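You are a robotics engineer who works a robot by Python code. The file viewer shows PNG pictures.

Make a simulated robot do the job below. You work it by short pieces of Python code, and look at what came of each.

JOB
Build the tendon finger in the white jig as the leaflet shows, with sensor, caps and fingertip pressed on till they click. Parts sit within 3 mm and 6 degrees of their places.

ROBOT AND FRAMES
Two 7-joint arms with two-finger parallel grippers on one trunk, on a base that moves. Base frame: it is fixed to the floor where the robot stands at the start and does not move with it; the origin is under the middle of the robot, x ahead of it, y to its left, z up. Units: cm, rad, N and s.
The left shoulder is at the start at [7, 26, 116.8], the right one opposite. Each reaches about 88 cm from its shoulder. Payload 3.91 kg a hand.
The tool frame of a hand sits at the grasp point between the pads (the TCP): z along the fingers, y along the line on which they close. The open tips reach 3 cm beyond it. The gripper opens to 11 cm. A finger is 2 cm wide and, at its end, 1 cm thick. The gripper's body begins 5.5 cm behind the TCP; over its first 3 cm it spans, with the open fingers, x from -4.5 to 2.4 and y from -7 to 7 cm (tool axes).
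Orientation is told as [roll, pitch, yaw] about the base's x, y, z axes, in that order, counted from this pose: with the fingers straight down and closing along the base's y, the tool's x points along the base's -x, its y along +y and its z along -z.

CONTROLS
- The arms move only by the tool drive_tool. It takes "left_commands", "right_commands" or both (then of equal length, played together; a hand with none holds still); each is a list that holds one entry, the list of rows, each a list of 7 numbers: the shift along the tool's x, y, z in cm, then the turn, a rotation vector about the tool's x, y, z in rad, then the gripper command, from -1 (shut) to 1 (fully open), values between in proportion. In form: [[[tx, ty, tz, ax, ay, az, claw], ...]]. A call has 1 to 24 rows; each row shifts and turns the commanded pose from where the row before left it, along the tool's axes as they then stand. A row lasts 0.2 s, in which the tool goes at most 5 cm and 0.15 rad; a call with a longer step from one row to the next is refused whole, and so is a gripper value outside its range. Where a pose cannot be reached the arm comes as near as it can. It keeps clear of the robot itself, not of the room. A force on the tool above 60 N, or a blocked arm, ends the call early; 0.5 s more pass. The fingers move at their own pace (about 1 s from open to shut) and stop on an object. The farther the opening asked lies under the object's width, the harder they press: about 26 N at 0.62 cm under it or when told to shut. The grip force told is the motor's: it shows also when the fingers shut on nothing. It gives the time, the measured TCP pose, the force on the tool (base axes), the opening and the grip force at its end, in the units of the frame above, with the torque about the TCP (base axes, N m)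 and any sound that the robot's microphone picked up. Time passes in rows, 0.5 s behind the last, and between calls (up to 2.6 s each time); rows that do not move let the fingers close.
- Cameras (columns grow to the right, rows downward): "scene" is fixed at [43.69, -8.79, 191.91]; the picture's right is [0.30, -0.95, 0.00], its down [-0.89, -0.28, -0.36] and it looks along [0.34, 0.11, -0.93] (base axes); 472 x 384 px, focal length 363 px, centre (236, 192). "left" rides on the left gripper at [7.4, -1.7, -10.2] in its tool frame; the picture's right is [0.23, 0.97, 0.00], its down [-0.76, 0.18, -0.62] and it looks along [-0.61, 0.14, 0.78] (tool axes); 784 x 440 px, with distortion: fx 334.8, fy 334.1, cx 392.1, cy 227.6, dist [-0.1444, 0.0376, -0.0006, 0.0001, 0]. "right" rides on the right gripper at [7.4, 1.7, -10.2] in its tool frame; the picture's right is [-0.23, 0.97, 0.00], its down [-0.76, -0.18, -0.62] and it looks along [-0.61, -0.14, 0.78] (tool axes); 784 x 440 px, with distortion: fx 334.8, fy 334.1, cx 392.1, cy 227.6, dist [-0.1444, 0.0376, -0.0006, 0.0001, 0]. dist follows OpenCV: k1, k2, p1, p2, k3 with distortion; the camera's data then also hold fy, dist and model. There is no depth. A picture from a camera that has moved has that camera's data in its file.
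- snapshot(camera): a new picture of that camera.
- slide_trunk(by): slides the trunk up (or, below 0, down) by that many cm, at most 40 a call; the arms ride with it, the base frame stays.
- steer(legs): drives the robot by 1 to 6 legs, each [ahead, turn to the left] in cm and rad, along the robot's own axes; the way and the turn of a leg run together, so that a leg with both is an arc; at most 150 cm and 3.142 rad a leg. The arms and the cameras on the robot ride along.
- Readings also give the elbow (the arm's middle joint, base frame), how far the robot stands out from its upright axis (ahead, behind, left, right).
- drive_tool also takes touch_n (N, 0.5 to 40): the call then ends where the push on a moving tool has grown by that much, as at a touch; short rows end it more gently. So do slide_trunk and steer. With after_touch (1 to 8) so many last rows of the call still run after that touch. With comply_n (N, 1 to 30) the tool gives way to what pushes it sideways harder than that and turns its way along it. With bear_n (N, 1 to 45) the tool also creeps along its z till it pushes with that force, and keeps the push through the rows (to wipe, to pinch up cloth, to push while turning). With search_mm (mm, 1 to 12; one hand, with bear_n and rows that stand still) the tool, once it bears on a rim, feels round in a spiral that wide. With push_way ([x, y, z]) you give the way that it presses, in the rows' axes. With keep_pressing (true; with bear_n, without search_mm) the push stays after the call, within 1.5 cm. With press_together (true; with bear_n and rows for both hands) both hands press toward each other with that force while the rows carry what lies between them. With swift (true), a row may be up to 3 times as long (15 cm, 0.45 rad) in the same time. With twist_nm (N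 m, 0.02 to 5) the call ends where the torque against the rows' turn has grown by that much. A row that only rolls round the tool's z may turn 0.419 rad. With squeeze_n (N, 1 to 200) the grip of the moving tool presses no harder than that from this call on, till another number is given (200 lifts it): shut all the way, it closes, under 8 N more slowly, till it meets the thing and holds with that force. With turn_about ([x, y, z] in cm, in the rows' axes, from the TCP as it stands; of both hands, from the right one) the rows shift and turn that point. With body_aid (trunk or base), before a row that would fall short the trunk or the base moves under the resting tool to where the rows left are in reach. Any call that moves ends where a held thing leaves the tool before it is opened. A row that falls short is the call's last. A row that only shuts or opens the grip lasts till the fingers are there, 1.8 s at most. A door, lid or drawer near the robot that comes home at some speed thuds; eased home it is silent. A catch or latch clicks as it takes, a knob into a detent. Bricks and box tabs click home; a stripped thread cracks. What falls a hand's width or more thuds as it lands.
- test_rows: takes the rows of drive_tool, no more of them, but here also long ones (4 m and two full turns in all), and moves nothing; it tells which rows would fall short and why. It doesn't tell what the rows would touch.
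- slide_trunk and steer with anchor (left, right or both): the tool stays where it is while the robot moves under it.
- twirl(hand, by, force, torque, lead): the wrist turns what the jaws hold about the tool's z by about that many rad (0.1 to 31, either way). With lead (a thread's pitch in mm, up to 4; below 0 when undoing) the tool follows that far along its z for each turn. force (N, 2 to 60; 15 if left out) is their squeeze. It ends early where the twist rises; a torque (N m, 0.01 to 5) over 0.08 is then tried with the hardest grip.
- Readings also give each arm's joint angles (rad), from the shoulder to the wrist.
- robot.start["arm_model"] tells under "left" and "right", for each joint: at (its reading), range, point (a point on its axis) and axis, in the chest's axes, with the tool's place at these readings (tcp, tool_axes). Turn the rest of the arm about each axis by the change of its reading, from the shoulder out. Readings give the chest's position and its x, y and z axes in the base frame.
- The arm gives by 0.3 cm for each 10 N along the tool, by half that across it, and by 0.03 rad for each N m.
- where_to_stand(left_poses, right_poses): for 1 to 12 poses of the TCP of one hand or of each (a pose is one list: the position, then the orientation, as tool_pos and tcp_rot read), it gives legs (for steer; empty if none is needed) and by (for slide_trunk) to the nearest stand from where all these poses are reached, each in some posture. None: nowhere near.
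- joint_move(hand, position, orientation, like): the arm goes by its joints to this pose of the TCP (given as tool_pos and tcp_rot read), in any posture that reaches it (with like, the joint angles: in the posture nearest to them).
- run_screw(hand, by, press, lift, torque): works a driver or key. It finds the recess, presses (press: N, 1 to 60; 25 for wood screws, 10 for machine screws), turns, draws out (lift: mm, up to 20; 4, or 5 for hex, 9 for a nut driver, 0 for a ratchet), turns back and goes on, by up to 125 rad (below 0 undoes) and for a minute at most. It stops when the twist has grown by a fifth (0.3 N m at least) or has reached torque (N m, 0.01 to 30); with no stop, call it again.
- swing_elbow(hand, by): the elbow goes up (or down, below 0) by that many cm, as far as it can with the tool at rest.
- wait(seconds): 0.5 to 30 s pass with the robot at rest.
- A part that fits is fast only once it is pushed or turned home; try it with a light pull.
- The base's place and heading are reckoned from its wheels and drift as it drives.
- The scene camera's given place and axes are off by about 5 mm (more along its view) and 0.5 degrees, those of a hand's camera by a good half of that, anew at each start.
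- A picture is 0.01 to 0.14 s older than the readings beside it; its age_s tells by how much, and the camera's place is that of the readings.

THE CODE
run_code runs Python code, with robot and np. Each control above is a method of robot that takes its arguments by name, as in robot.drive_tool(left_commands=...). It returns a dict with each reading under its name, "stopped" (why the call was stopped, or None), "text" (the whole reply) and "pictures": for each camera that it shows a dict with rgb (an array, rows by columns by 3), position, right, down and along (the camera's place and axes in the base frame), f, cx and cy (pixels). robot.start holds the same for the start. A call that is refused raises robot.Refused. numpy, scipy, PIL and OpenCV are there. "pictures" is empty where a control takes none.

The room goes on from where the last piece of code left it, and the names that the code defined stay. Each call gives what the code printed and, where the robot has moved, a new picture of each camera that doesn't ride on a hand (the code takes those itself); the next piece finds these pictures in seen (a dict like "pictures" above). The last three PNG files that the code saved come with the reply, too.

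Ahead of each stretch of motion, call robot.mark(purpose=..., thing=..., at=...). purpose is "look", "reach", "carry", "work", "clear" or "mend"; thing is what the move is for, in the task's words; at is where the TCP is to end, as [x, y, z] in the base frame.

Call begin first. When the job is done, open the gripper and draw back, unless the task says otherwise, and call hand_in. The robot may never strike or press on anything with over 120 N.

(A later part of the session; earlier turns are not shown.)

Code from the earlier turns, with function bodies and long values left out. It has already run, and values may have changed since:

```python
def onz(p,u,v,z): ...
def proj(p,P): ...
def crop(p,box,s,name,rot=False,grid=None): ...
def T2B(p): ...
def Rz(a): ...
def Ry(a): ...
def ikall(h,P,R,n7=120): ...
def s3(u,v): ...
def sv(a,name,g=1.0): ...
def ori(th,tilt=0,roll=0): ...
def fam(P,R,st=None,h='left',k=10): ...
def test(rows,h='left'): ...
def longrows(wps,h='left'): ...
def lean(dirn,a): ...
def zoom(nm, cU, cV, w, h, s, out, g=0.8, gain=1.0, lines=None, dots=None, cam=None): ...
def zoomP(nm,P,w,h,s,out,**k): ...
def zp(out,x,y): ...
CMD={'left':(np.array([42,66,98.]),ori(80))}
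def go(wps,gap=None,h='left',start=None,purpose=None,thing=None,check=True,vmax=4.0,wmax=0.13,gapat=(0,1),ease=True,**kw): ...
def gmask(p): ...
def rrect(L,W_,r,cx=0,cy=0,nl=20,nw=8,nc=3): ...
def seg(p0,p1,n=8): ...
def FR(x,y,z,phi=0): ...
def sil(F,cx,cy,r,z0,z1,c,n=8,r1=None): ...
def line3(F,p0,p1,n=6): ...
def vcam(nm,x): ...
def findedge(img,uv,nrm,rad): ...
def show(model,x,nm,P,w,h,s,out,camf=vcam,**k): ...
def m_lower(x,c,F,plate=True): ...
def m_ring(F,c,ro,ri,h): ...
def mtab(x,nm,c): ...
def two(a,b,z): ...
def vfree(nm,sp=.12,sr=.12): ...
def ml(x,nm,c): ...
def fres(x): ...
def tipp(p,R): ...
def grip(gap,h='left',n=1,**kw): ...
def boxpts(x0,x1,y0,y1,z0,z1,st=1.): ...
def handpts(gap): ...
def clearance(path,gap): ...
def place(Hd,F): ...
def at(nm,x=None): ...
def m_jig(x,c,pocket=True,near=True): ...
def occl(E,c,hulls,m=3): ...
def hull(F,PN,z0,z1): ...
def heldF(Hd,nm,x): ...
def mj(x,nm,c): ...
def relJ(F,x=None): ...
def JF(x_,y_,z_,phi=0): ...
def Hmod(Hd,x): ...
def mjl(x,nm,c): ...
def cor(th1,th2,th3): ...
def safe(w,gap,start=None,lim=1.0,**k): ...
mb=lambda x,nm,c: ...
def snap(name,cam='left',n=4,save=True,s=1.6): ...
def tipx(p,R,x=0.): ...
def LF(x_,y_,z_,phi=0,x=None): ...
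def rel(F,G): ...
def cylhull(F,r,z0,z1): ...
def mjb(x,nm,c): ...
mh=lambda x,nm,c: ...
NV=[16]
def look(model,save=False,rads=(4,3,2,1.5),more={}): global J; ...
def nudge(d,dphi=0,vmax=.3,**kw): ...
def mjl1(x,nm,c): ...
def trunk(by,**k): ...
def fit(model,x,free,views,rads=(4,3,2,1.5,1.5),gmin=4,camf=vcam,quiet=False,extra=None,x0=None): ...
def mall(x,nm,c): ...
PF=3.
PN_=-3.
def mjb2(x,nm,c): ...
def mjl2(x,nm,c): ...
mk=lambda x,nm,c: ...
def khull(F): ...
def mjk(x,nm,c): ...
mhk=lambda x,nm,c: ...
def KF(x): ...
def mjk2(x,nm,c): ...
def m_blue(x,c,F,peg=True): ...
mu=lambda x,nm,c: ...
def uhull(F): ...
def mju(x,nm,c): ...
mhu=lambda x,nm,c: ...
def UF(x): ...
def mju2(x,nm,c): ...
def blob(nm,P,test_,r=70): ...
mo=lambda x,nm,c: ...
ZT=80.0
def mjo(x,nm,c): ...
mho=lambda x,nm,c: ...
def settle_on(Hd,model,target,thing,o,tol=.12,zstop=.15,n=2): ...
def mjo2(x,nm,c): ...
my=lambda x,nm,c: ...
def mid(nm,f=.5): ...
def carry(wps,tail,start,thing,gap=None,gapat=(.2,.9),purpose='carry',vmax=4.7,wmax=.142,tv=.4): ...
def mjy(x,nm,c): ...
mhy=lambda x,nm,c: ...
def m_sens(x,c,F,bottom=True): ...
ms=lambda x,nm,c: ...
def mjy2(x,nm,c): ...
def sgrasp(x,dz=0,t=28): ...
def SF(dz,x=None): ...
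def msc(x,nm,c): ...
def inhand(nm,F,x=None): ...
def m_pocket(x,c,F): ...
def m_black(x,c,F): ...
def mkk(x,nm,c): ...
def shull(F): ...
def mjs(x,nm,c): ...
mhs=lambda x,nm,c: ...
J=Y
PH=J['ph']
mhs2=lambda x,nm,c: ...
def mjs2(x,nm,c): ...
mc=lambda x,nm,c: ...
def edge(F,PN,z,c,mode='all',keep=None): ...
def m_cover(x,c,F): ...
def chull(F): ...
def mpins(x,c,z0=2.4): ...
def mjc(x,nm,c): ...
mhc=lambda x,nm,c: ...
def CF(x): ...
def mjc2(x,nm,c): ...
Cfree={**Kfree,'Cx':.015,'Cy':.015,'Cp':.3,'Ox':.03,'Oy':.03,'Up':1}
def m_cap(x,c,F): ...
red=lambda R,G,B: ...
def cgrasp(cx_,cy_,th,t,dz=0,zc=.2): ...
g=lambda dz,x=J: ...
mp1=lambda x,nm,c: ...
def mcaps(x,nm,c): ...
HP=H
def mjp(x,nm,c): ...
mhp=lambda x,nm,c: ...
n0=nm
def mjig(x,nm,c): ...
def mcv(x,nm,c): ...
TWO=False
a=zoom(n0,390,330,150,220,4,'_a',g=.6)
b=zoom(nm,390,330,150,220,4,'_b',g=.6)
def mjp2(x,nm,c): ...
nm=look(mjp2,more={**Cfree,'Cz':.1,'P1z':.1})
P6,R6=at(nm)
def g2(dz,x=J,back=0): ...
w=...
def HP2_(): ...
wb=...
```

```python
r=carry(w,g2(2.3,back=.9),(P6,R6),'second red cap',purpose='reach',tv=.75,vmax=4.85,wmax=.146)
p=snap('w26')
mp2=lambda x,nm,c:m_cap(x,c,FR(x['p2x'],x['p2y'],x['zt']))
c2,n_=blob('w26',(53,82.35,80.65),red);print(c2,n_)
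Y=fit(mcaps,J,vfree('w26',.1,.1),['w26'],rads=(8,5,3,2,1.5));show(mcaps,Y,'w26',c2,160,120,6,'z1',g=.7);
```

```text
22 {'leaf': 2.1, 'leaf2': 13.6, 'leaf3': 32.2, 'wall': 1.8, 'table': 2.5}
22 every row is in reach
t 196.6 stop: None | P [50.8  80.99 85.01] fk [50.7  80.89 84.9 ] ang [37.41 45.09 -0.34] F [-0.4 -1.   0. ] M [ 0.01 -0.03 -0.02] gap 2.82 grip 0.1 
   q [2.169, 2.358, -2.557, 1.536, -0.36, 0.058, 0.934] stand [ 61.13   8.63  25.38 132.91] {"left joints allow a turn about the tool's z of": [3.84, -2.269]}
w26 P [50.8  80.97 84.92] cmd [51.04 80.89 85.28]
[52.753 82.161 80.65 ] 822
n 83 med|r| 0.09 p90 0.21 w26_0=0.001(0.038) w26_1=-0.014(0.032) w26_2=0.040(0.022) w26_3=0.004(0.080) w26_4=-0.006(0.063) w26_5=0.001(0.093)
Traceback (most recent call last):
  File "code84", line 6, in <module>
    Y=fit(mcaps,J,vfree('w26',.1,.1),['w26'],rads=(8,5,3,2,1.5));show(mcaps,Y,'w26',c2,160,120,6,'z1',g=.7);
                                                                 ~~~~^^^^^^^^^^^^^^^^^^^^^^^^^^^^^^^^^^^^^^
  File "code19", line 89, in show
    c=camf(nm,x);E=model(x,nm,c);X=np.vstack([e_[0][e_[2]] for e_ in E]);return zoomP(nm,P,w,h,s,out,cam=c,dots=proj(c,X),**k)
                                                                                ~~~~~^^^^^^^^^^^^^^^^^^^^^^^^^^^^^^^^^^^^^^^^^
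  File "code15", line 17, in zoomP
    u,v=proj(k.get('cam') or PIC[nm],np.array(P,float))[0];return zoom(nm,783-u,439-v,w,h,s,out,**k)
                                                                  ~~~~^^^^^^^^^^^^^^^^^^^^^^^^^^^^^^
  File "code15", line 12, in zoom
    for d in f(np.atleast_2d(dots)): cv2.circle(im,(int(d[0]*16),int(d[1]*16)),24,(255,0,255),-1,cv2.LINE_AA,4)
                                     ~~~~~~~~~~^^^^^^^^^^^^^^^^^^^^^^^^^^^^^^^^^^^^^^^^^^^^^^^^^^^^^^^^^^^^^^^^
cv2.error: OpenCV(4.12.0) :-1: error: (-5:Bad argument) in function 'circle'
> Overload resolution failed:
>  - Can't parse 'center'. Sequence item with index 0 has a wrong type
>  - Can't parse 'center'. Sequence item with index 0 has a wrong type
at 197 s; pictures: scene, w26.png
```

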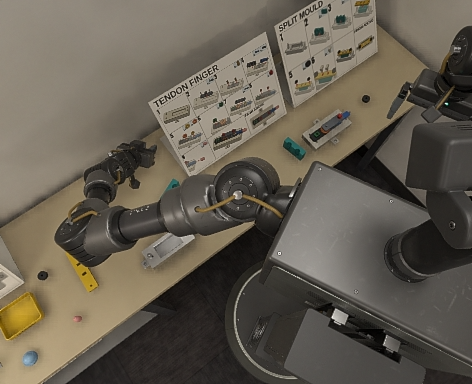

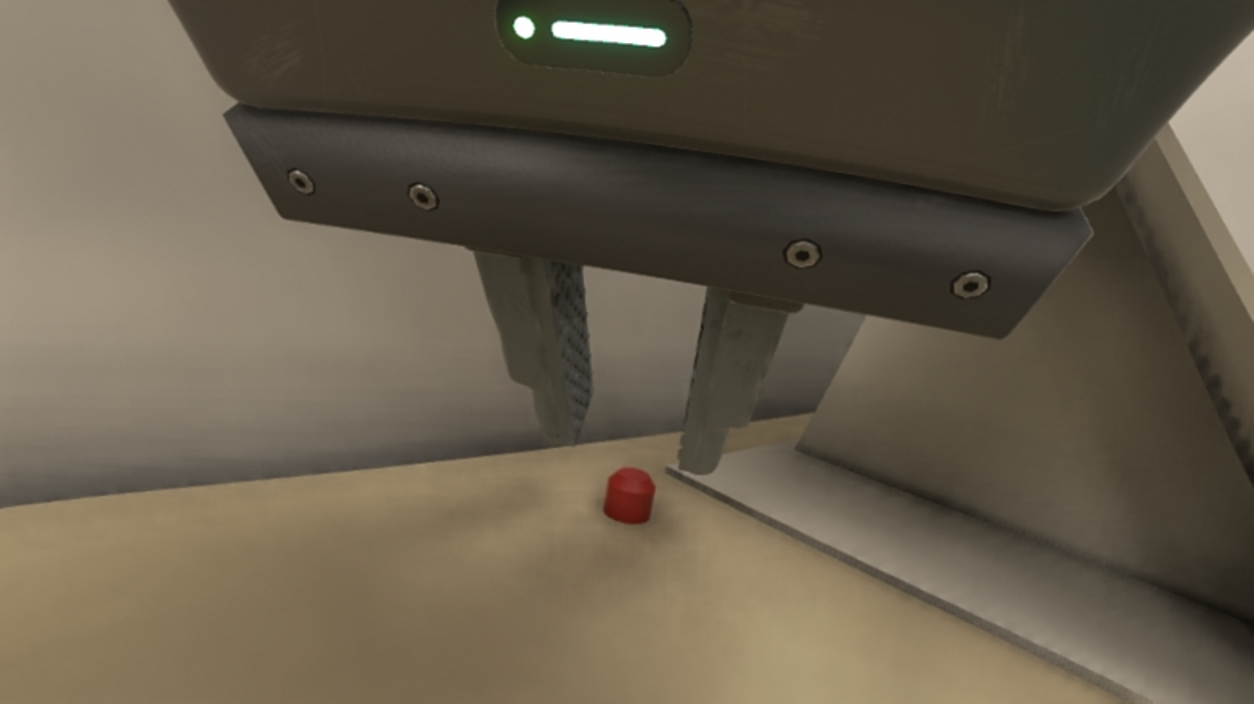

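```python
def show(model,x,nm,P,w,h,s,out,camf=vcam,**k):
    c=camf(nm,x);E=model(x,nm,c);X_=np.vstack([e_[0][e_[2]] for e_ in E]);uv=proj(c,X_);uv=uv[(np.abs(uv)<2000).all(1)&((X_-c['position'])@c['along']>0)]
    return zoomP(nm,P,w,h,s,out,cam=c,dots=uv,**k)
r=go([g2(1.3,Y,.15),g2(.1,Y)],start=at('w26',Y),vmax=.5,touch_n=3,purpose='reach',thing='second red cap')
p=snap('w27',save=False)
def mcap2(x,nm,c):
    F=FR(x['qa'],78,x['zt'],x['qp'])
    E=[line3(FR(40,x['ey2'],x['zt'],x['ep']),(0,0,0),(22,0,0),40),line3(F,(0,-8,x['qh']),(0,6,x['qh']),30),line3(F,(0,-8,0),(0,6,0),30)]
    return (mp2(x,nm,c) if nm!='w14' else [])+occl(E,c,[cylhull(FR(x['p2x'],x['p2y'],x['zt']),.75,0,1.3)])
Y.update(qa=57.0,qp=-.2,qh=.2)
vs=['v3','v4','w14','w23','w24','w26','w27'];fr={k:.15 for k in 'p2x p2y ey2 qa'.split()};fr.update(ep=.3,qp=.5,qh=.05)
for n_ in vs: fr.update(vfree(n_,.08,.1))
Y=fit(mcap2,Y,fr,vs,rads=(5,3,2,1.5),quiet=True);print({k:round(float(Y[k]),3) for k in fr if '_' not in k or k[:3] in('w26','w27')})
H=inhand('w27',FR(Y['p2x'],Y['p2y'],Y['zt'],37),Y);g_=H[1].T@(np.array([1,0,3])-H[0]);print(g_)
show(mcap2,Y,'w27',c2,300,160,4,'z2',g=.65)
if abs(g_[1])<.3 and .05<g_[2]<.33 and -.35<g_[0]<.12:
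    grip(0);p=snap('w28',save=False)
    Y=fit(mcap2,Y,{**vfree('w28',.08,.1),'p2x':.1,'p2y':.1},['w28'],rads=(6,4,3,2,1.5));H=inhand('w28',FR(Y['p2x'],Y['p2y'],Y['zt'],37),Y);print(H[1].T@(np.array([1,0,3])-H[0]))
    show(mcap2,Y,'w28',c2,100,100,7,'z1',g=.65)
```

```text
t 198.4 stop: None | P [51.91 81.31 83.21] fk [51.74 81.29 83.19] ang [36.73 44.86  0.11] F [-0.6  0.8 -0.1] M [-0.03  0.    0.01] gap 2.82 grip 0.1 
   q [2.276, 2.395, -2.56, 1.482, -0.429, 0.031, 0.852] stand [ 61.12   8.61  25.38 132.92] {"left joints allow a turn about the tool's z of": [3.84, -2.269]}
w27 P [51.86 81.33 83.2 ] cmd [51.76 81.43 83.08]
{'p2x': 52.961, 'p2y': 82.338, 'ey2': 87.907, 'qa': 57.09, 'ep': -0.313, 'qp': 0.452, 'qh': 0.036, 'w26_0': 0.101, 'w26_1': 0.062, 'w26_2': -0.05, 'w26_3': 0.337, 'w26_4': 0.086, 'w26_5': -0.026, 'w27_0': 0.068, 'w27_1': 0.086, 'w27_2': -0.05, 'w27_3': 0.475, 'w27_4': -0.031, 'w27_5': -0.079}
[ 0.047 -0.094  0.331]
at 198 s; pictures: scene, z2.png
```

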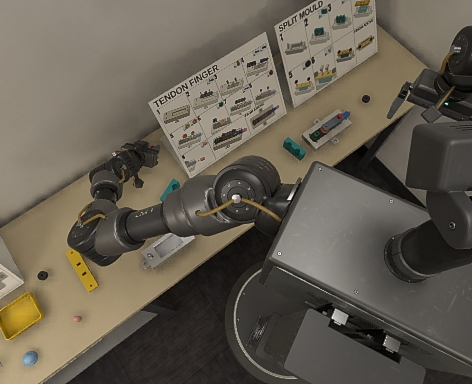

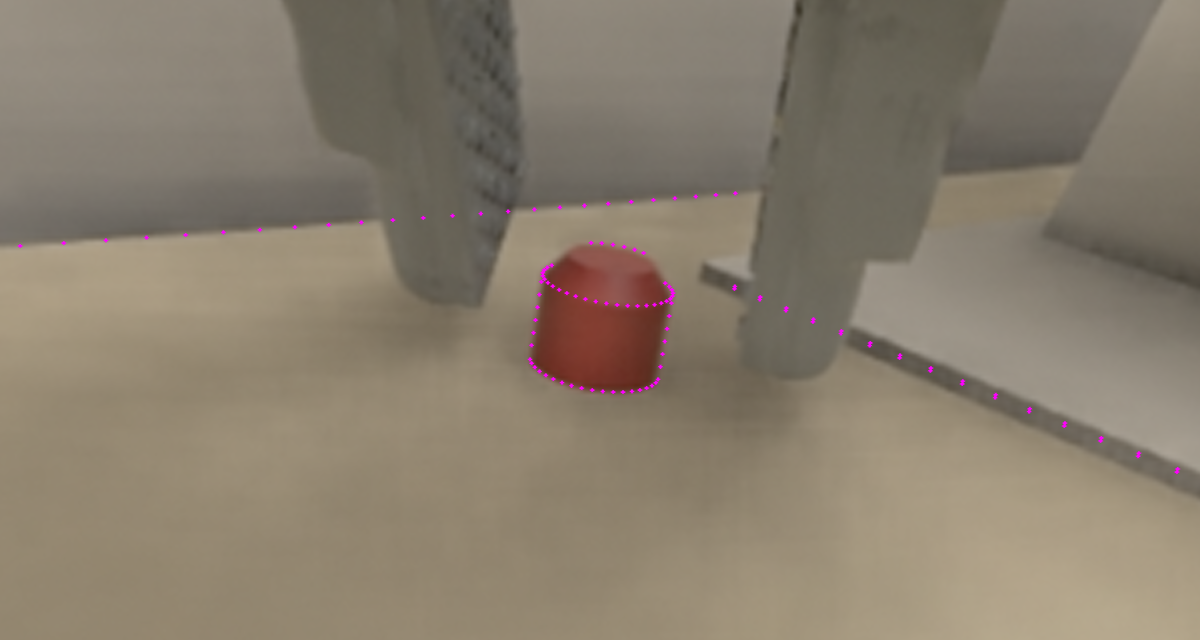

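```python
print(onz(*zp('z2',1170,480),ZT),onz(*zp('z2',860,346),ZT),onz(*zp('z2',702,280),ZT),[onz(*zp('z2',860,331),ZT+h) for h in(.15,.2)])
Y={**J,'qa':56.87,'qp':-.2,'qh':.2}
def mcap2(x,nm,c):
    F=FR(x['qa'],78,x['zt'],x['qp'])
    E=[line3(FR(40,x['ey2'],x['zt'],x['ep']),(0,0,0),(22,0,0),40)]
    if nm in('w14','w26','w27','w28'): E+=[line3(F,(0,-8,x['qh']),(0,6,x['qh']),20),line3(F,(0,-8,0),(0,6,0),20)]
    return (mp2(x,nm,c) if nm!='w14' else [])+occl(E,c,[cylhull(FR(x['p2x'],x['p2y'],x['zt']),.75,0,1.3)])
fr.pop('qh')
Y=fit(mcap2,Y,fr,vs,rads=(3,2,1.5,1.5),quiet=True);print({k:round(float(Y[k]),3) for k in fr if '_' not in k or k[:3] in('w26','w27')})
H=inhand('w27',FR(Y['p2x'],Y['p2y'],Y['zt'],37),Y);g_=H[1].T@(np.array([1,0,3])-H[0]);print(g_)
show(mcap2,Y,'w27',c2,300,160,4,'z2',g=.65);
```

```text
[56.931 77.139 80.   ] [56.956 81.437 80.   ] [56.841 84.151 80.   ] [array([57.066, 81.552, 80.15 ]), array([56.931, 81.467, 80.2  ])]
{'p2x': 52.962, 'p2y': 82.357, 'ey2': 87.893, 'qa': 56.975, 'ep': -0.272, 'qp': -0.068, 'w26_0': -0.024, 'w26_1': -0.012, 'w26_2': 0.041, 'w26_3': -0.004, 'w26_4': -0.015, 'w26_5': -0.004, 'w27_0': -0.038, 'w27_1': 0.009, 'w27_2': 0.023, 'w27_3': 0.117, 'w27_4': -0.055, 'w27_5': 0.021}
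[-0.106 -0.118  0.398]
at 198 s; pictures: z2.png
```

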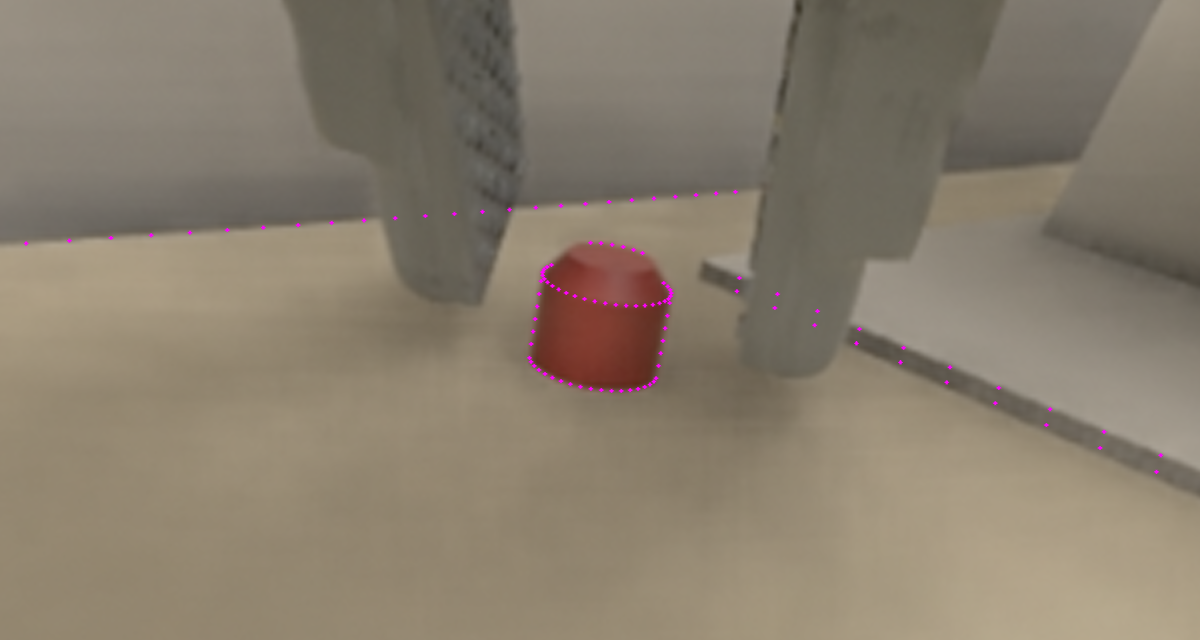

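```python
nudge([Rz(37)@np.array([.03,.08,-.22])],vmax=.15,purpose='reach',thing='second red cap')
grip(0);p=snap('w28',save=False)
Y=fit(mcap2,Y,{**vfree('w28',.08,.1),'p2x':.05,'p2y':.05},['w28'],rads=(4,3,2,1.5));H=inhand('w28',FR(Y['p2x'],Y['p2y'],Y['zt'],37),Y);print(H[1].T@(np.array([1,0,3])-H[0]))
show(mcap2,Y,'w28',c2,240,130,5,'z1',g=.65);
```

```text
t 199.1 stop: None | P [51.89 81.38 83.09] fk [51.79 81.28 82.95] ang [36.73 44.86  0.23] F [ 0.2  0.4 -1.1] M [ 0.    0.03 -0.01] gap 2.82 grip 0.0 
   q [2.283, 2.396, -2.566, 1.473, -0.428, 0.037, 0.846] stand [ 61.12   8.61  25.38 132.92] {"left joints allow a turn about the tool's z of": [3.84, -2.269]}
t 199.9 stop: None | P [51.89 81.4  83.06] fk [51.82 81.34 82.94] ang [36.73 44.86  0.11] F [0.8 0.3 0. ] M [0.02 0.01 0.02] gap 1.39 grip 26.2 
   q [2.285, 2.395, -2.567, 1.471, -0.428, 0.037, 0.846] stand [ 61.12   8.61  25.38 132.93] {'left_mean force': [0.0, -0.13, -0.18], 'right_mean force': [0.2, -0.21, -0.27], "left joints allow a turn about the tool's z of": [3.84, -2.269]}
w28 P [51.89 81.4  82.96] cmd [51.74 81.51 82.86]
n 93 med|r| 0.10 p90 0.70 w28_0=-0.075(0.048) w28_1=0.085(0.048) w28_2=0.005(0.015) w28_3=0.009(0.056) w28_4=-0.057(0.052) w28_5=0.041(0.092) p2x=53.002(0.026) p2y=82.364(0.027)
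[-0.067  0.013  0.136]
at 200 s; pictures: scene, z1.png
```

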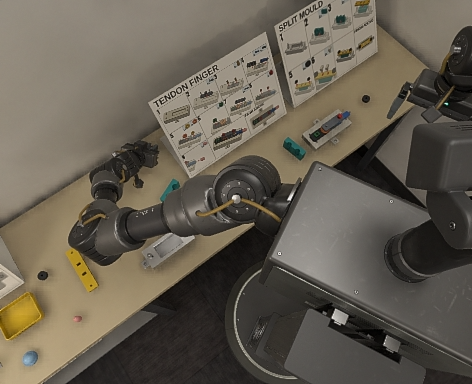

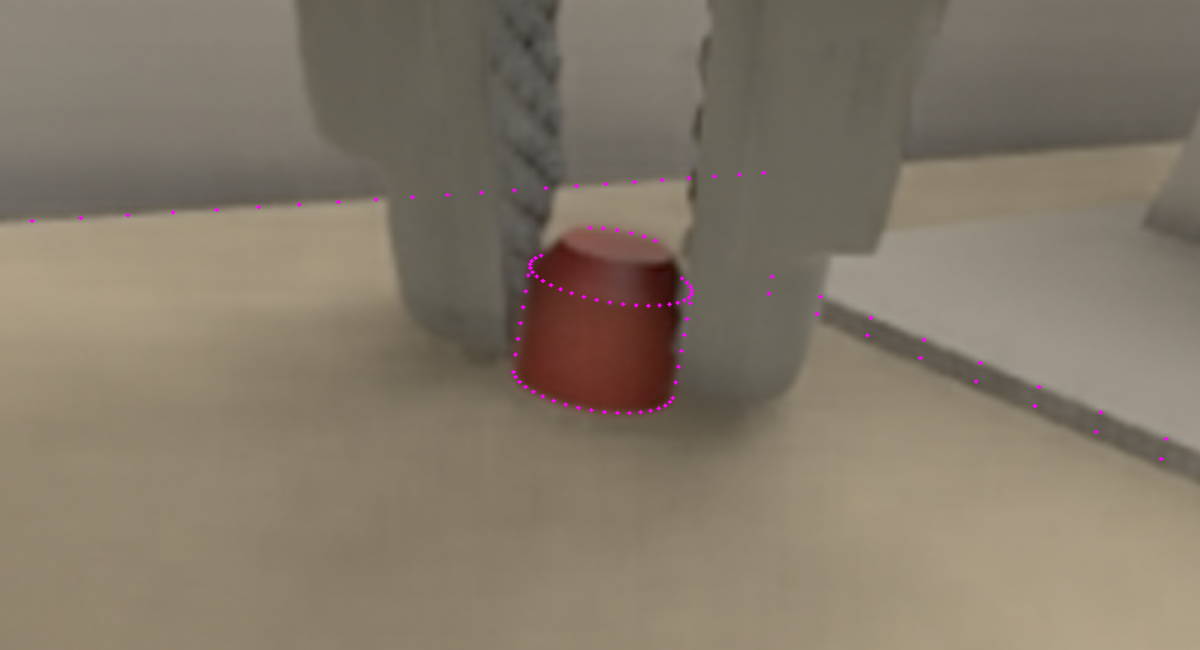

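```python
HP=H;P6,R6=at('w28')
wb=[(P6+[-1,-.8,3],R6),((46.5,70,91),ori(33,30)),((54,62,92),ori(25,14)),((72,59,92),ori(15,14)),((94,52.5,91.5),ori(3,38)),place(HP,LF(PN_,0,PH+1.8))]
r=carry(wb,place(HP,LF(PN_,0,PH+.75)),(P6,R6),'second red cap',vmax=4.8,wmax=.146,tv=.35)
def mjq(x,nm,c): return occl(mjp2(x,nm,c),c,[cylhull(heldF(HP,nm,x),.75,0,1.3)],2)
nm=look(mjq,save=True,rads=(6,4,3,2,1.5),more=Cfree)
Y=fit(mhp,J,dict(h0=.1,h1=.1,h4=2),[nm],rads=(3,2,1.5))
o,a_=rel(heldF(HP,nm,J),LF(PN_,0,PH));print(o,a_,rel(heldF(Hmod(HP,Y),nm,J),LF(PN_,0,PH)))
show(lambda x,nm,c:mjq(x,nm,c)+mhp(x,nm,c),Y,nm,(102,51,84.6),280,240,4.2,'z1',g=.7);
```

```text
23 {'leaf': 1.8, 'leaf2': 13.1, 'leaf3': 32.3, 'wall': 1.6, 'table': 1.6}
23 every row is in reach
t 204.9 stop: None | P [102.07  50.94  89.63] fk [101.99  50.82  89.52] ang [-0.11 44.92  0.  ] F [-0.4 -0.3 -0.1] M [-0.01  0.01  0.  ] gap 1.39 grip 26.0 
   q [1.164, 0.768, -1.967, 1.845, -0.065, -0.698, 1.599] stand [ 61.15   8.72  25.38 133.05] {"left joints allow a turn about the tool's z of": [4.887, -1.571]}
v60 P [102.07  50.88  89.58] cmd [102.18  50.96  89.49]
n 381 med|r| 0.22 p90 0.71 v60_0=-0.034(0.018) v60_1=-0.064(0.011) v60_2=-0.005(0.007) v60_3=0.030(0.060) v60_4=0.045(0.060) v60_5=0.020(0.041) Lx=-0.048(0.019) Ly=-0.056(0.012) Lp=0.097(0.213) Kp=-0.470(0.239) Kx=0.012(0.013) Ky=0.033(0.010) Cx=-0.011(0.012) Cy=-0.023(0.010) Cp=0.091(0.201) Ox=0.036(0.014) Oy=0.035(0.008) Up=0.287(1.000)
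n 35 med|r| 0.09 p90 0.26 h0=0.001(0.009) h1=-0.001(0.010) h4=-0.405(0.731)
[-0.107 -0.146  0.838] [-0.13  0.01  0.11] (array([-0.108, -0.147,  0.837]), array([-0.13, -0.4 ,  0.11]))
at 205 s; pictures: scene, v60.png, z1.png
```

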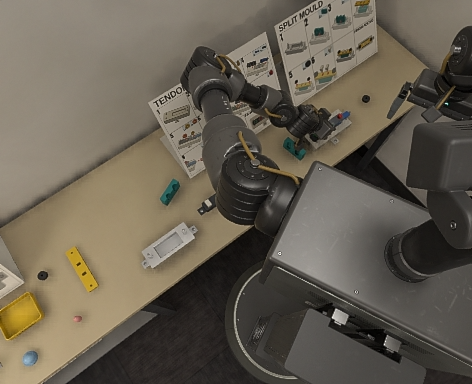

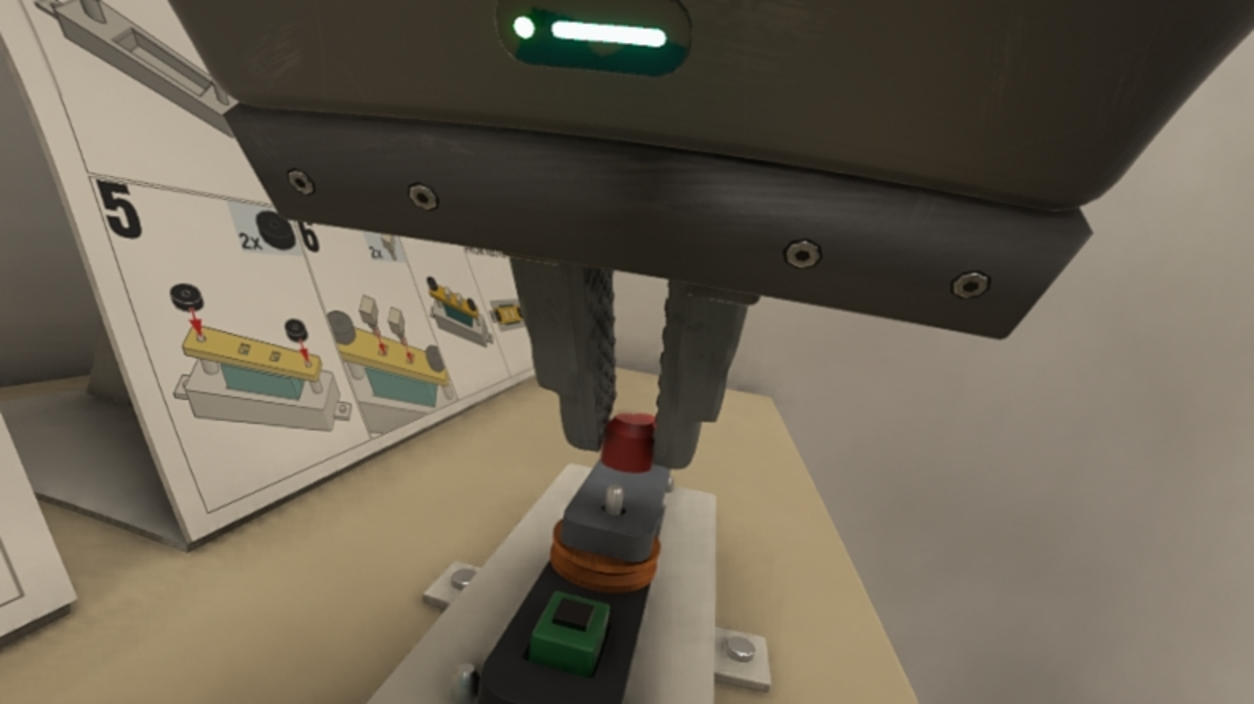

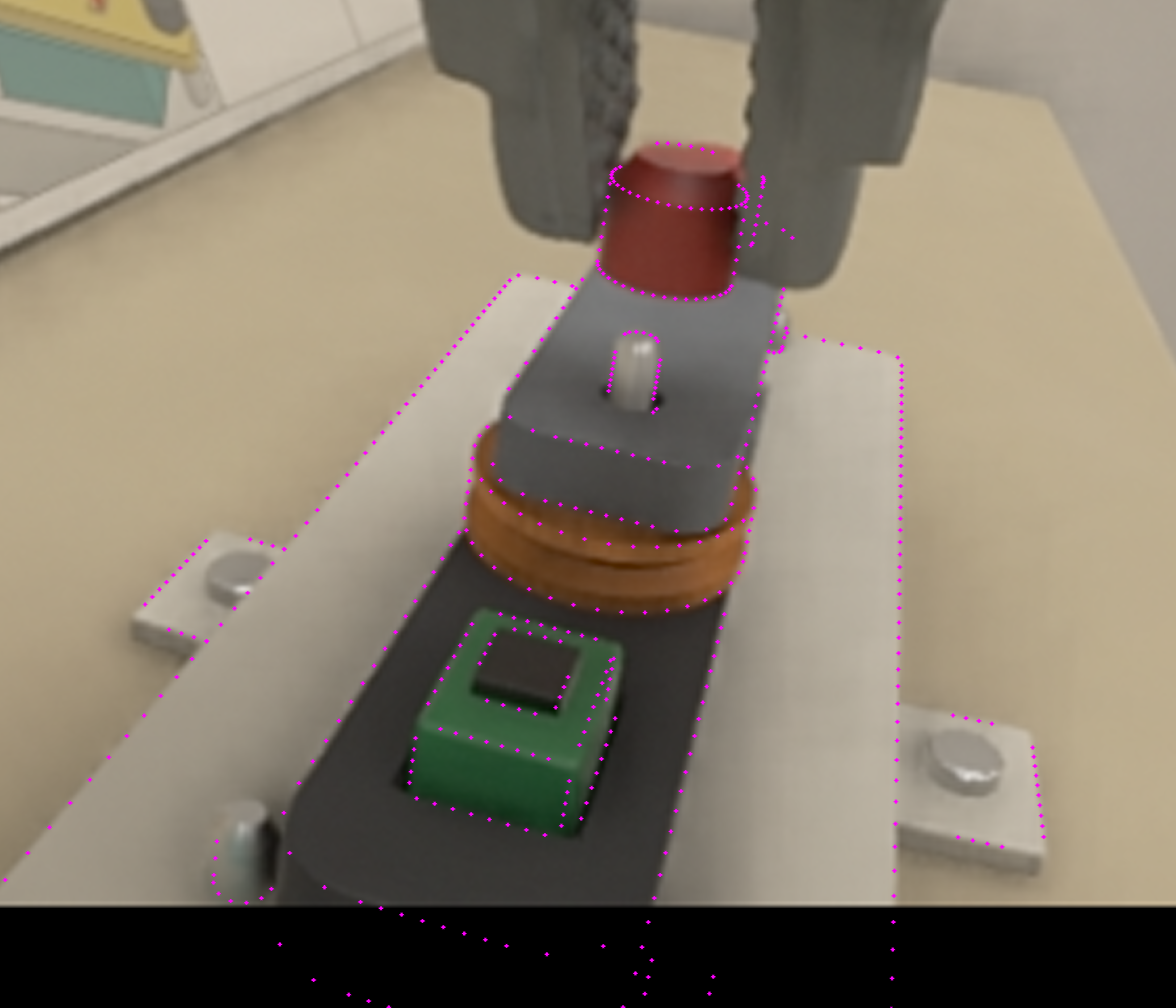

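```python
o=settle_on(HP,mjq,lambda:LF(PN_,0,PH),'second red cap',o,tol=.1,zstop=.2)
if np.hypot(*o[:2])<.13:
    c=-.6*o[:2]
    nudge([(*c,-.15),(*c,-.4),(*c,-o[2]-.75-.2)],vmax=.15,touch_n=4,purpose='work',thing='second red cap')
    nm=look(mjq);print(rel(heldF(HP,nm,J),LF(PN_,0,3.1)))
    Y=fit(mhp,J,dict(h0=.1,h1=.1,h4=4),[nm],rads=(4,3,2,1.5))
show(lambda x,nm,c:mjq(x,nm,c)+mhp(x,nm,c),J,'v%d'%NV[0],(103.6,51,85.4),120,120,7,'z1',g=.6);
```

```text
t 206.3 stop: None | P [102.05  51.14  88.9 ] fk [102.1   51.03  88.85] ang [ 0.   45.03  0.06] F [-0.2 -0.4  0. ] M [ 0.02  0.   -0.04] gap 1.39 grip 26.0 
   q [1.15, 0.764, -1.967, 1.822, -0.047, -0.682, 1.585] stand [ 61.16   8.71  25.38 133.05] {"left joints allow a turn about the tool's z of": [4.887, -1.571]}
v61 P [102.14  51.11  88.88] cmd [102.28  51.09  88.85]
n 380 med|r| 0.23 p90 0.77 v61_0=-0.031(0.009) v61_1=-0.044(0.005) v61_2=-0.015(0.006) v61_3=0.023(0.041) v61_4=-0.010(0.043) v61_5=-0.013(0.031)
  offset [-0.028  0.096  0.126] [-0.17 -0.1   0.1 ]
t 206.6 stop: None | P [102.03  51.15  88.9 ] fk [102.09  51.05  88.85] ang [ 0.   45.03  0.06] F [ 0.6 -0.1 -0.3] M [ 0.01 -0.01 -0.03] gap 1.39 grip 25.7 
   q [1.15, 0.764, -1.967, 1.822, -0.047, -0.682, 1.585] stand [ 61.15   8.72  25.38 133.05] {"left joints allow a turn about the tool's z of": [4.887, -1.571]}
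v62 P [102.13  51.12  88.88] cmd [102.3   51.01  88.85]
n 386 med|r| 0.24 p90 0.78 v62_0=-0.034(0.008) v62_1=-0.050(0.005) v62_2=-0.011(0.006) v62_3=0.028(0.041) v62_4=-0.009(0.043) v62_5=-0.008(0.031)
  offset [-0.046  0.105  0.13 ] [-0.17 -0.1   0.1 ]
t 209.0 stop: stopped in row 9 (left hand): the force on the tool changed by as much as was asked; the commanded pose now lies on the row's line, as far along as the tool got | P [102.18  50.9   88.2 ] fk [102.2   50.91  88.25] ang [ 0.   45.03  0.06] F [-0.  -0.3  1.8] M [-0.03 -0.03 -0.01] gap 1.39 grip 25.1 
   q [1.154, 0.752, -1.995, 1.806, -0.021, -0.677, 1.585] stand [ 61.23   8.6   25.38 133.03] {"left joints allow a turn about the tool's z of": [4.887, -2.793], 'stopped in row 9 (left hand)': "the force on the tool changed by as much as was asked; the commanded pose now lies on the row's line, as far along as the tool got"}
v63 P [102.22  50.98  88.2 ] cmd [102.18  50.9   88.2 ]
n 376 med|r| 0.26 p90 0.95 v63_0=-0.084(0.008) v63_1=0.014(0.005) v63_2=-0.010(0.005) v63_3=-0.037(0.042) v63_4=-0.018(0.041) v63_5=-0.103(0.029)
(array([-0.005,  0.019,  0.173]), array([-0.2 , -0.1 ,  0.06]))
n 33 med|r| 0.17 p90 0.30 h0=0.008(0.009) h1=0.016(0.014) h4=-0.405(0.702)
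at 209 s; pictures: scene, z1.png
```

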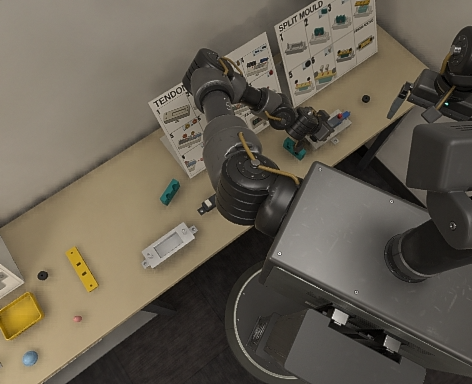

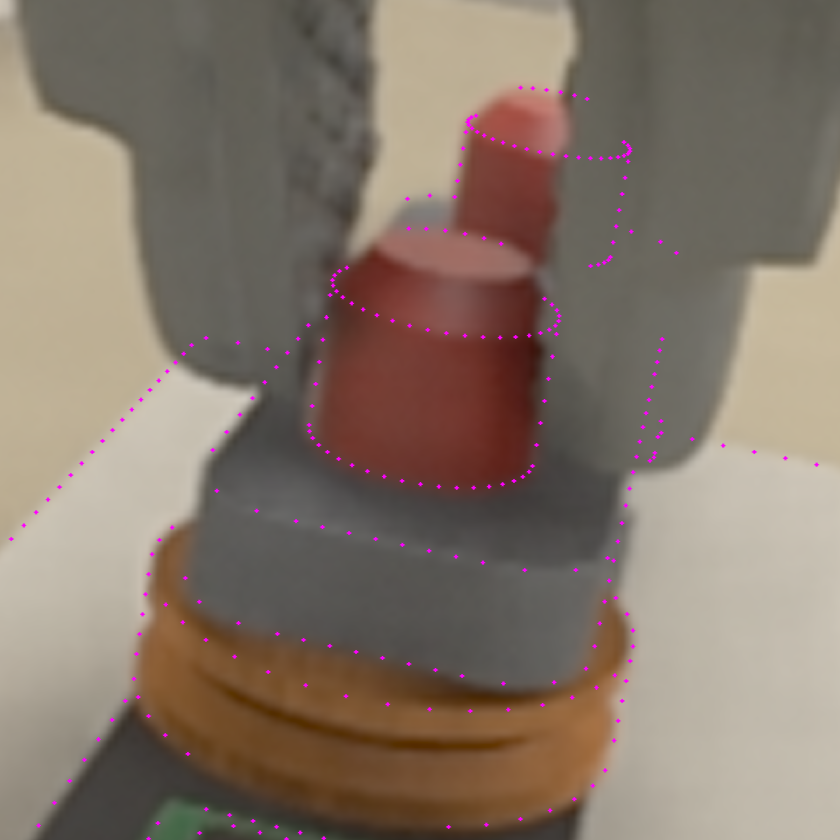

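```python
r=nudge([(.06,0,-.52)],vmax=.12,touch_n=20,purpose='work',thing='second red cap')
nm=look(mjq);print(rel(heldF(HP,nm,J),LF(PN_,0,3.1)));n0=nm
Y=fit(mhp,J,dict(h0=.2,h1=.1,h4=4),[nm],rads=(4,3,2,1.5))
if 'snap' in str(r.get('heard')):
    nudge([(-.05,0,.6)],vmax=.15,touch_n=18,purpose='work',thing='second red cap')
    nm=look(mjig);print(rel(heldF(HP,nm,J),LF(PN_,0,3.1)))
a=zoom(n0,385,320,150,220,4,'_a',g=.6);b=zoom(nm,385,320,150,220,4,'_b',g=.6);sv(np.hstack([a,b,128+2*(a.astype(float)-b)]),'z1.png')
```

```text
t 210.5 stop: None | P [102.07  50.95  88.03] fk [102.16  50.9   88.04] ang [-0.06 45.44  0.17] F [-2.8  1.6  9. ] M [ 0.04 -0.06 -0.01] gap 1.39 grip 26.1 
   q [1.145, 0.749, -1.993, 1.799, -0.007, -0.679, 1.576] stand [ 61.18   8.5   25.5  133.03] {"left joints allow a turn about the tool's z of": [4.887, -2.793], 'heard': 'snap'}
v64 P [102.12  50.96  88.03] cmd [102.24  50.9   87.68]
n 387 med|r| 0.29 p90 1.05 v64_0=-0.021(0.007) v64_1=0.011(0.005) v64_2=0.014(0.005) v64_3=-0.077(0.041) v64_4=0.033(0.042) v64_5=-0.025(0.029)
(array([-0.028,  0.012,  0.036]), array([-0.1 , -0.43,  0.23]))
n 34 med|r| 0.13 p90 0.37 h0=0.002(0.009) h1=0.014(0.013) h4=-0.466(0.685)
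t 212.2 stop: None | P [102.09  50.96  88.15] fk [102.18  50.89  88.09] ang [-0.06 45.03 -0.  ] F [-0.9  0.  -0.8] M [ 0.01  0.03 -0.01] gap 1.39 grip 26.1 
   q [1.148, 0.752, -1.99, 1.806, -0.024, -0.679, 1.583] stand [ 61.31   8.65  25.38 133.02] {"left joints allow a turn about the tool's z of": [4.887, -2.793]}
v65 P [102.16  50.96  88.11] cmd [102.19  50.9   88.28]
n 136 med|r| 0.10 p90 0.32 v65_0=-0.062(0.011) v65_1=0.029(0.009) v65_2=-0.014(0.006) v65_3=-0.002(0.060) v65_4=0.018(0.053) v65_5=-0.028(0.039)
(array([-0.042,  0.026,  0.075]), array([-0.15, -0.02,  0.09]))
at 212 s; pictures: scene, z1.png
```

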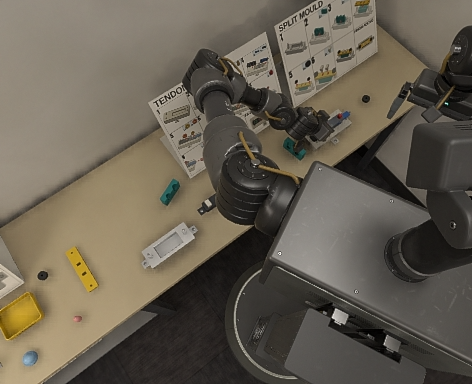

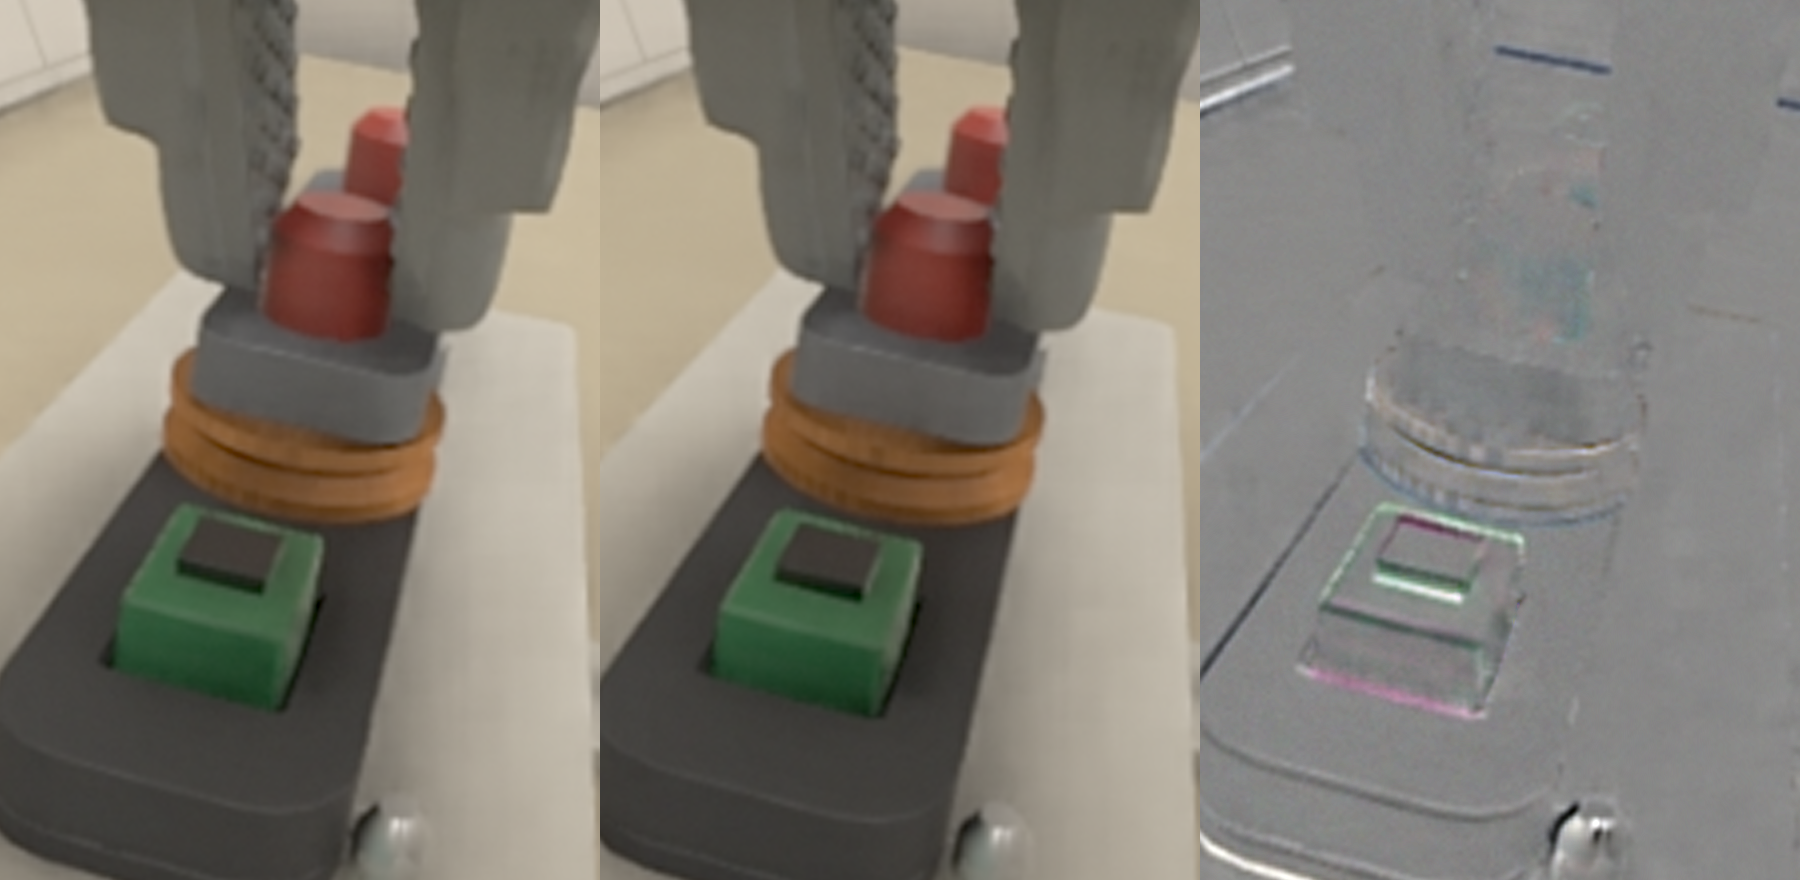

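```python
robot.mark(purpose='clear',thing='second red cap',at=T2B(CMD['left'][0]).round(1).tolist())
grip(3.0)
def mjq2(x,nm,c):
    F=LF(PN_,0,x['P2z'],x=x);return occl(mjp2(x,nm,c),c,[cylhull(F,.75,0,1.3)],1)+m_cap(x,c,F)
J['P2z']=3.14
nm=look(mjq2,more={**Cfree,'Cz':.1,'P1z':.1,'P2z':.1})
P6,R6=at(nm)
Sn=snap('S2','scene',n=6,save=False);crop(Sn,(0,240,200,384),6,'z1.png')
tP=onz(*s3(232,956),81.3)+[-.6,-.1,0];tP[2]=ZT;print(tP)
def gt(P,th,dz=0,t=-45): return tipx(np.array([P[0],P[1],ZT+.35+dz]),ori(th,t),-1.)
for th in(0,20,45,70):
    g_=gt(tP,th);print(th);fam(*g_,k=4)
    w=[(P6+[-.5,0,2.5],R6),((93,52.5,92),ori(2,34)),((72,59,92),ori(th*.2,10)),((52,62,92),lean(100,4)@ori(th*.45,-5)),((28,58,92),ori(th*.8,-25)),gt(tP,th,6)]
    test(longrows(w+[g_]))
```

```text
t 213.0 stop: None | P [102.17  51.03  88.25] fk [102.28  50.91  88.22] ang [-0.06 44.98 -0.06] F [-0.2  0.7  0. ] M [-0.04 -0.01 -0.03] gap 2.99 grip 0.2 
   q [1.15, 0.752, -1.988, 1.805, -0.026, -0.677, 1.585] stand [ 61.28   8.62  25.38 133.03] {'left_mean force': [-0.03, -0.31, -0.32], 'right_mean force': [0.17, 0.12, 0.09], "left joints allow a turn about the tool's z of": [4.887, -2.793]}
v66 P [102.27  50.98  88.23] cmd [102.19  50.9   88.28]
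n 488 med|r| 0.19 p90 0.75 v66_0=-0.151(0.010) v66_1=0.057(0.008) v66_2=-0.062(0.005) v66_3=0.037(0.054) v66_4=0.066(0.048) v66_5=0.043(0.036) Lx=-0.086(0.017) Ly=-0.029(0.007) Lp=-0.317(0.088) Kp=-0.038(0.139) Kx=0.004(0.015) Ky=0.020(0.009) Cx=-0.006(0.014) Cy=-0.026(0.008) Cp=0.032(0.160) Ox=0.030(0.018) Oy=0.025(0.008) Up=0.287(1.000) Cz=2.340(0.010) P1z=3.128(0.009) P2z=3.144(0.007)
[ 5.773 48.435 80.   ]
0
Traceback (most recent call last):
  File "code91", line 13, in <module>
    g_=gt(tP,th);print(th);fam(*g_,k=4)
                           ~~~^^^^^^^^^
  File "code9", line 12, in fam
    Q,m=ikall(h,Rc.T@(np.array(P,float)-[a0,d0,zc]),Rc.T@R,n7=3000)
        ~~~~~^^^^^^^^^^^^^^^^^^^^^^^^^^^^^^^^^^^^^^^^^^^^^^^^^^^^^^
  File "code6", line 18, in ikall
    F=f(w6[:,None,:],g6[None,:])[0]
      ~^^^^^^^^^^^^^^^^^^^^^^^^^
  File "code6", line 14, in f
    cc=(vx**2+vy**2+vz**2-LU**2-LF**2)/(2*LU*LF)
                                ~~^^~
TypeError: unsupported operand type(s) for ** or pow(): 'function' and 'int'
at 213 s; pictures: scene, z1.png
```

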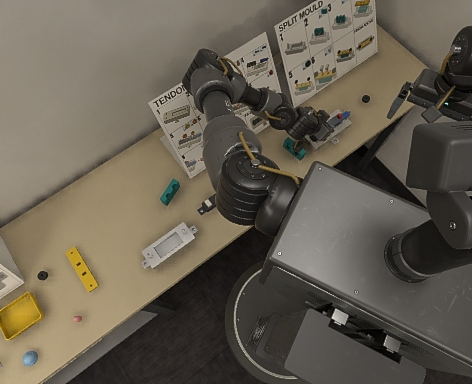

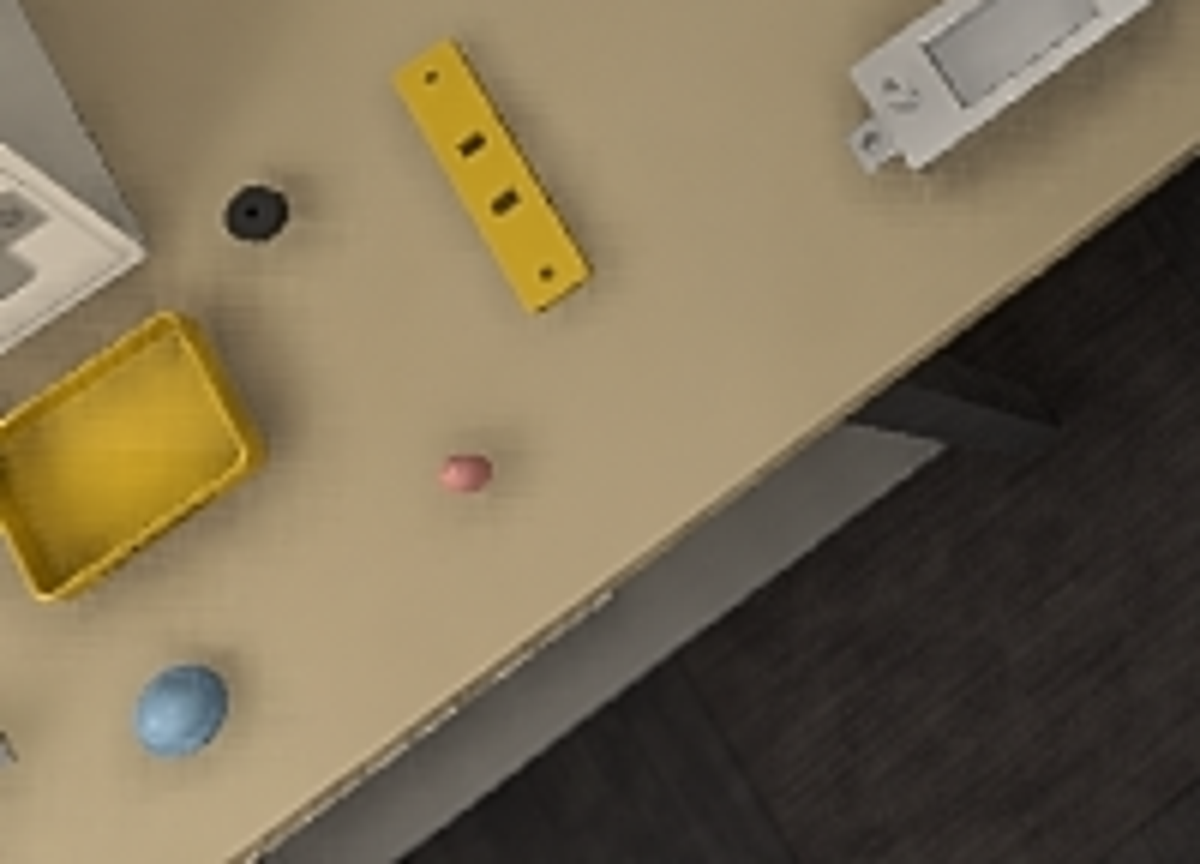

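```python
import types
_G=dict(globals());_G['LF']=np.hypot(3.1,23.21);_G['LU']=np.hypot(3.1,37.84)
ikall=types.FunctionType(ikall.__code__,_G,'ikall',ikall.__defaults__)
for th in(0,20,45,70):
    g_=gt(tP,th);print(th);fam(*g_,k=4)
    w=[(P6+[-.5,0,2.5],R6),((93,52.5,92),ori(2,34)),((72,59,92),ori(th*.2,10)),((52,62,92),lean(100,4)@ori(th*.45,-5)),((28,58,92),ori(th*.8,-25)),gt(tP,th,6)]
    test(longrows(w+[g_]))
```

```text
0
  m 0.73 [-0.42  1.24 -1.83  1.59 -0.12 -0.64  1.38] elbow [ 35.  64. 119.]
  m 0.66 [ 2.3   1.91  1.89  1.59 -0.2  -0.66  1.21] elbow [ 32.  62. 122.]
  m 0.32 [-0.36 -0.09  1.84  1.57  0.48 -1.03 -2.69] elbow [44. 29. 98.]
  m 0.30 [-0.86  1.23 -1.22  1.59 -0.2  -0.66  1.2 ] elbow [ 32.  62. 122.]
7 every row is in reach
20
  m 0.75 [-0.4   1.28 -1.81  1.49 -0.17 -0.25  1.6 ] elbow [ 36.  65. 121.]
  m 0.64 [ 2.32  1.87  1.92  1.48 -0.31 -0.28  1.47] elbow [ 33.  63. 123.]
  m 0.46 [-0.52  0.05  1.48  1.39  1.01 -1.26 -2.55] elbow [ 38.  32. 100.]
  m 0.40 [-0.7   0.    1.31  1.46  0.57 -1.39 -1.95] elbow [ 34.  28. 104.]
7 every row is in reach
45
  m 0.73 [-0.42  1.27 -1.84  1.27 -0.06  0.26  1.9 ] elbow [ 35.  64. 121.]
  m 0.64 [ 2.33  1.88  1.92  1.26 -0.3   0.23  1.71] elbow [ 33.  63. 122.]
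  m 0.39 [-0.74  0.26  1.63  1.09 -1.07 -1.62 -0.3 ] elbow [ 29.  36. 107.]
  m 0.39 [-0.65  0.25  1.27  1.09  1.08 -1.62 -2.11] elbow [ 32.  37. 104.]
7 every row is in reach
70
  m 0.59 [ 2.37  1.97  1.75  0.92 -0.06  0.77  2.08] elbow [ 31.  60. 120.]
  m 0.57 [-0.58  1.15 -1.88  0.89  0.37  0.75  2.43] elbow [ 33.  61. 118.]
  m 0.36 [2.6  2.01 1.15 0.87 0.49 0.73 2.52] elbow [ 33.  60. 118.]
  m 0.34 [-0.81  1.16 -1.28  0.92 -0.17  0.76  2.  ] elbow [ 31.  60. 120.]
7 every row is in reach
at 213 s; pictures: scene
```

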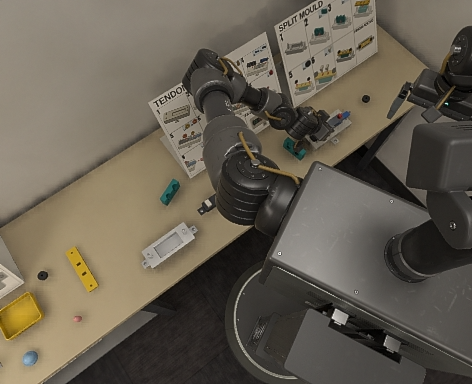

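```python
st2=(73,10,-12.6,133);fam((118.5,51,85),ori(180,45),st=st2,k=5)
th=10
w=[(P6+[-.5,0,2.5],R6),((93,52.5,92),ori(2,34)),((72,59,92),ori(3,12)),((52,62,92),lean(100,4)@ori(5,-5)),((28,58,92),ori(8,-25)),gt(tP,th,5.5)]
r=carry(w,gt(tP,th,4.0),(P6,R6),'pink fingertip',gap=4.0,purpose='reach',tv=.75,vmax=4.95,wmax=.146)
p=snap('w29');zoomP('w29',tP+[0,0,1],120,120,7,'z1',g=.8);
```

```text
m 0.21 [1.26 0.32 2.36 0.91 1.26 0.85 0.6 ] elbow [121.  40. 120.]
  m 0.13 [ 1.26  0.62 -2.44  0.86 -1.34  0.81 -1.25] elbow [119.  47. 121.]
26 {'leaf': 4.3, 'leaf2': 13.1, 'leaf3': 16.0, 'wall': 17.1, 'table': 4.4}
7 every row is in reach
t 218.0 stop: None | P [ 8.37 50.13 89.1 ] fk [ 8.45 50.12 89.07] ang [  9.97 -43.32   0.17] F [-0.1 -0.3  0.2] M [ 0.    0.   -0.02] gap 3.89 grip 0.1 
   q [1.602, 2.56, -2.56, 1.679, -0.965, -0.803, 0.545] stand [ 61.27   8.64  25.38 132.97] {'left hand out of reach, approached as far as the arm can': 'row 22 (row 22: joint 2, 3 at its end (1 is at the shoulder); short by 0.5 cm and 0.0 rad)', "left joints allow a turn about the tool's z of": [3.491, -2.443]}
t 218.6 stop: None | P [ 8.52 50.17 88.65] fk [ 8.62 50.14 88.62] ang [ 10.14 -43.26   0.4 ] F [-0.8  0.5 -0.1] M [-0.02 -0.02 -0.02] gap 3.89 grip 0.1 
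   q [1.616, 2.559, -2.569, 1.672, -0.963, -0.81, 0.545] stand [ 61.26   8.65  25.38 132.98] {'left hand out of reach, approached as far as the arm can': 'row 2 (row 2: joint 2, 3 at its end (1 is at the shoulder); short by 0.7 cm and 0.0 rad)', "left joints allow a turn about the tool's z of": [3.491, -2.443]}
w29 P [ 8.62 50.16 88.59] cmd [ 7.17 48.68 87.18]
at 219 s; pictures: scene, w29.png, z1.png
```

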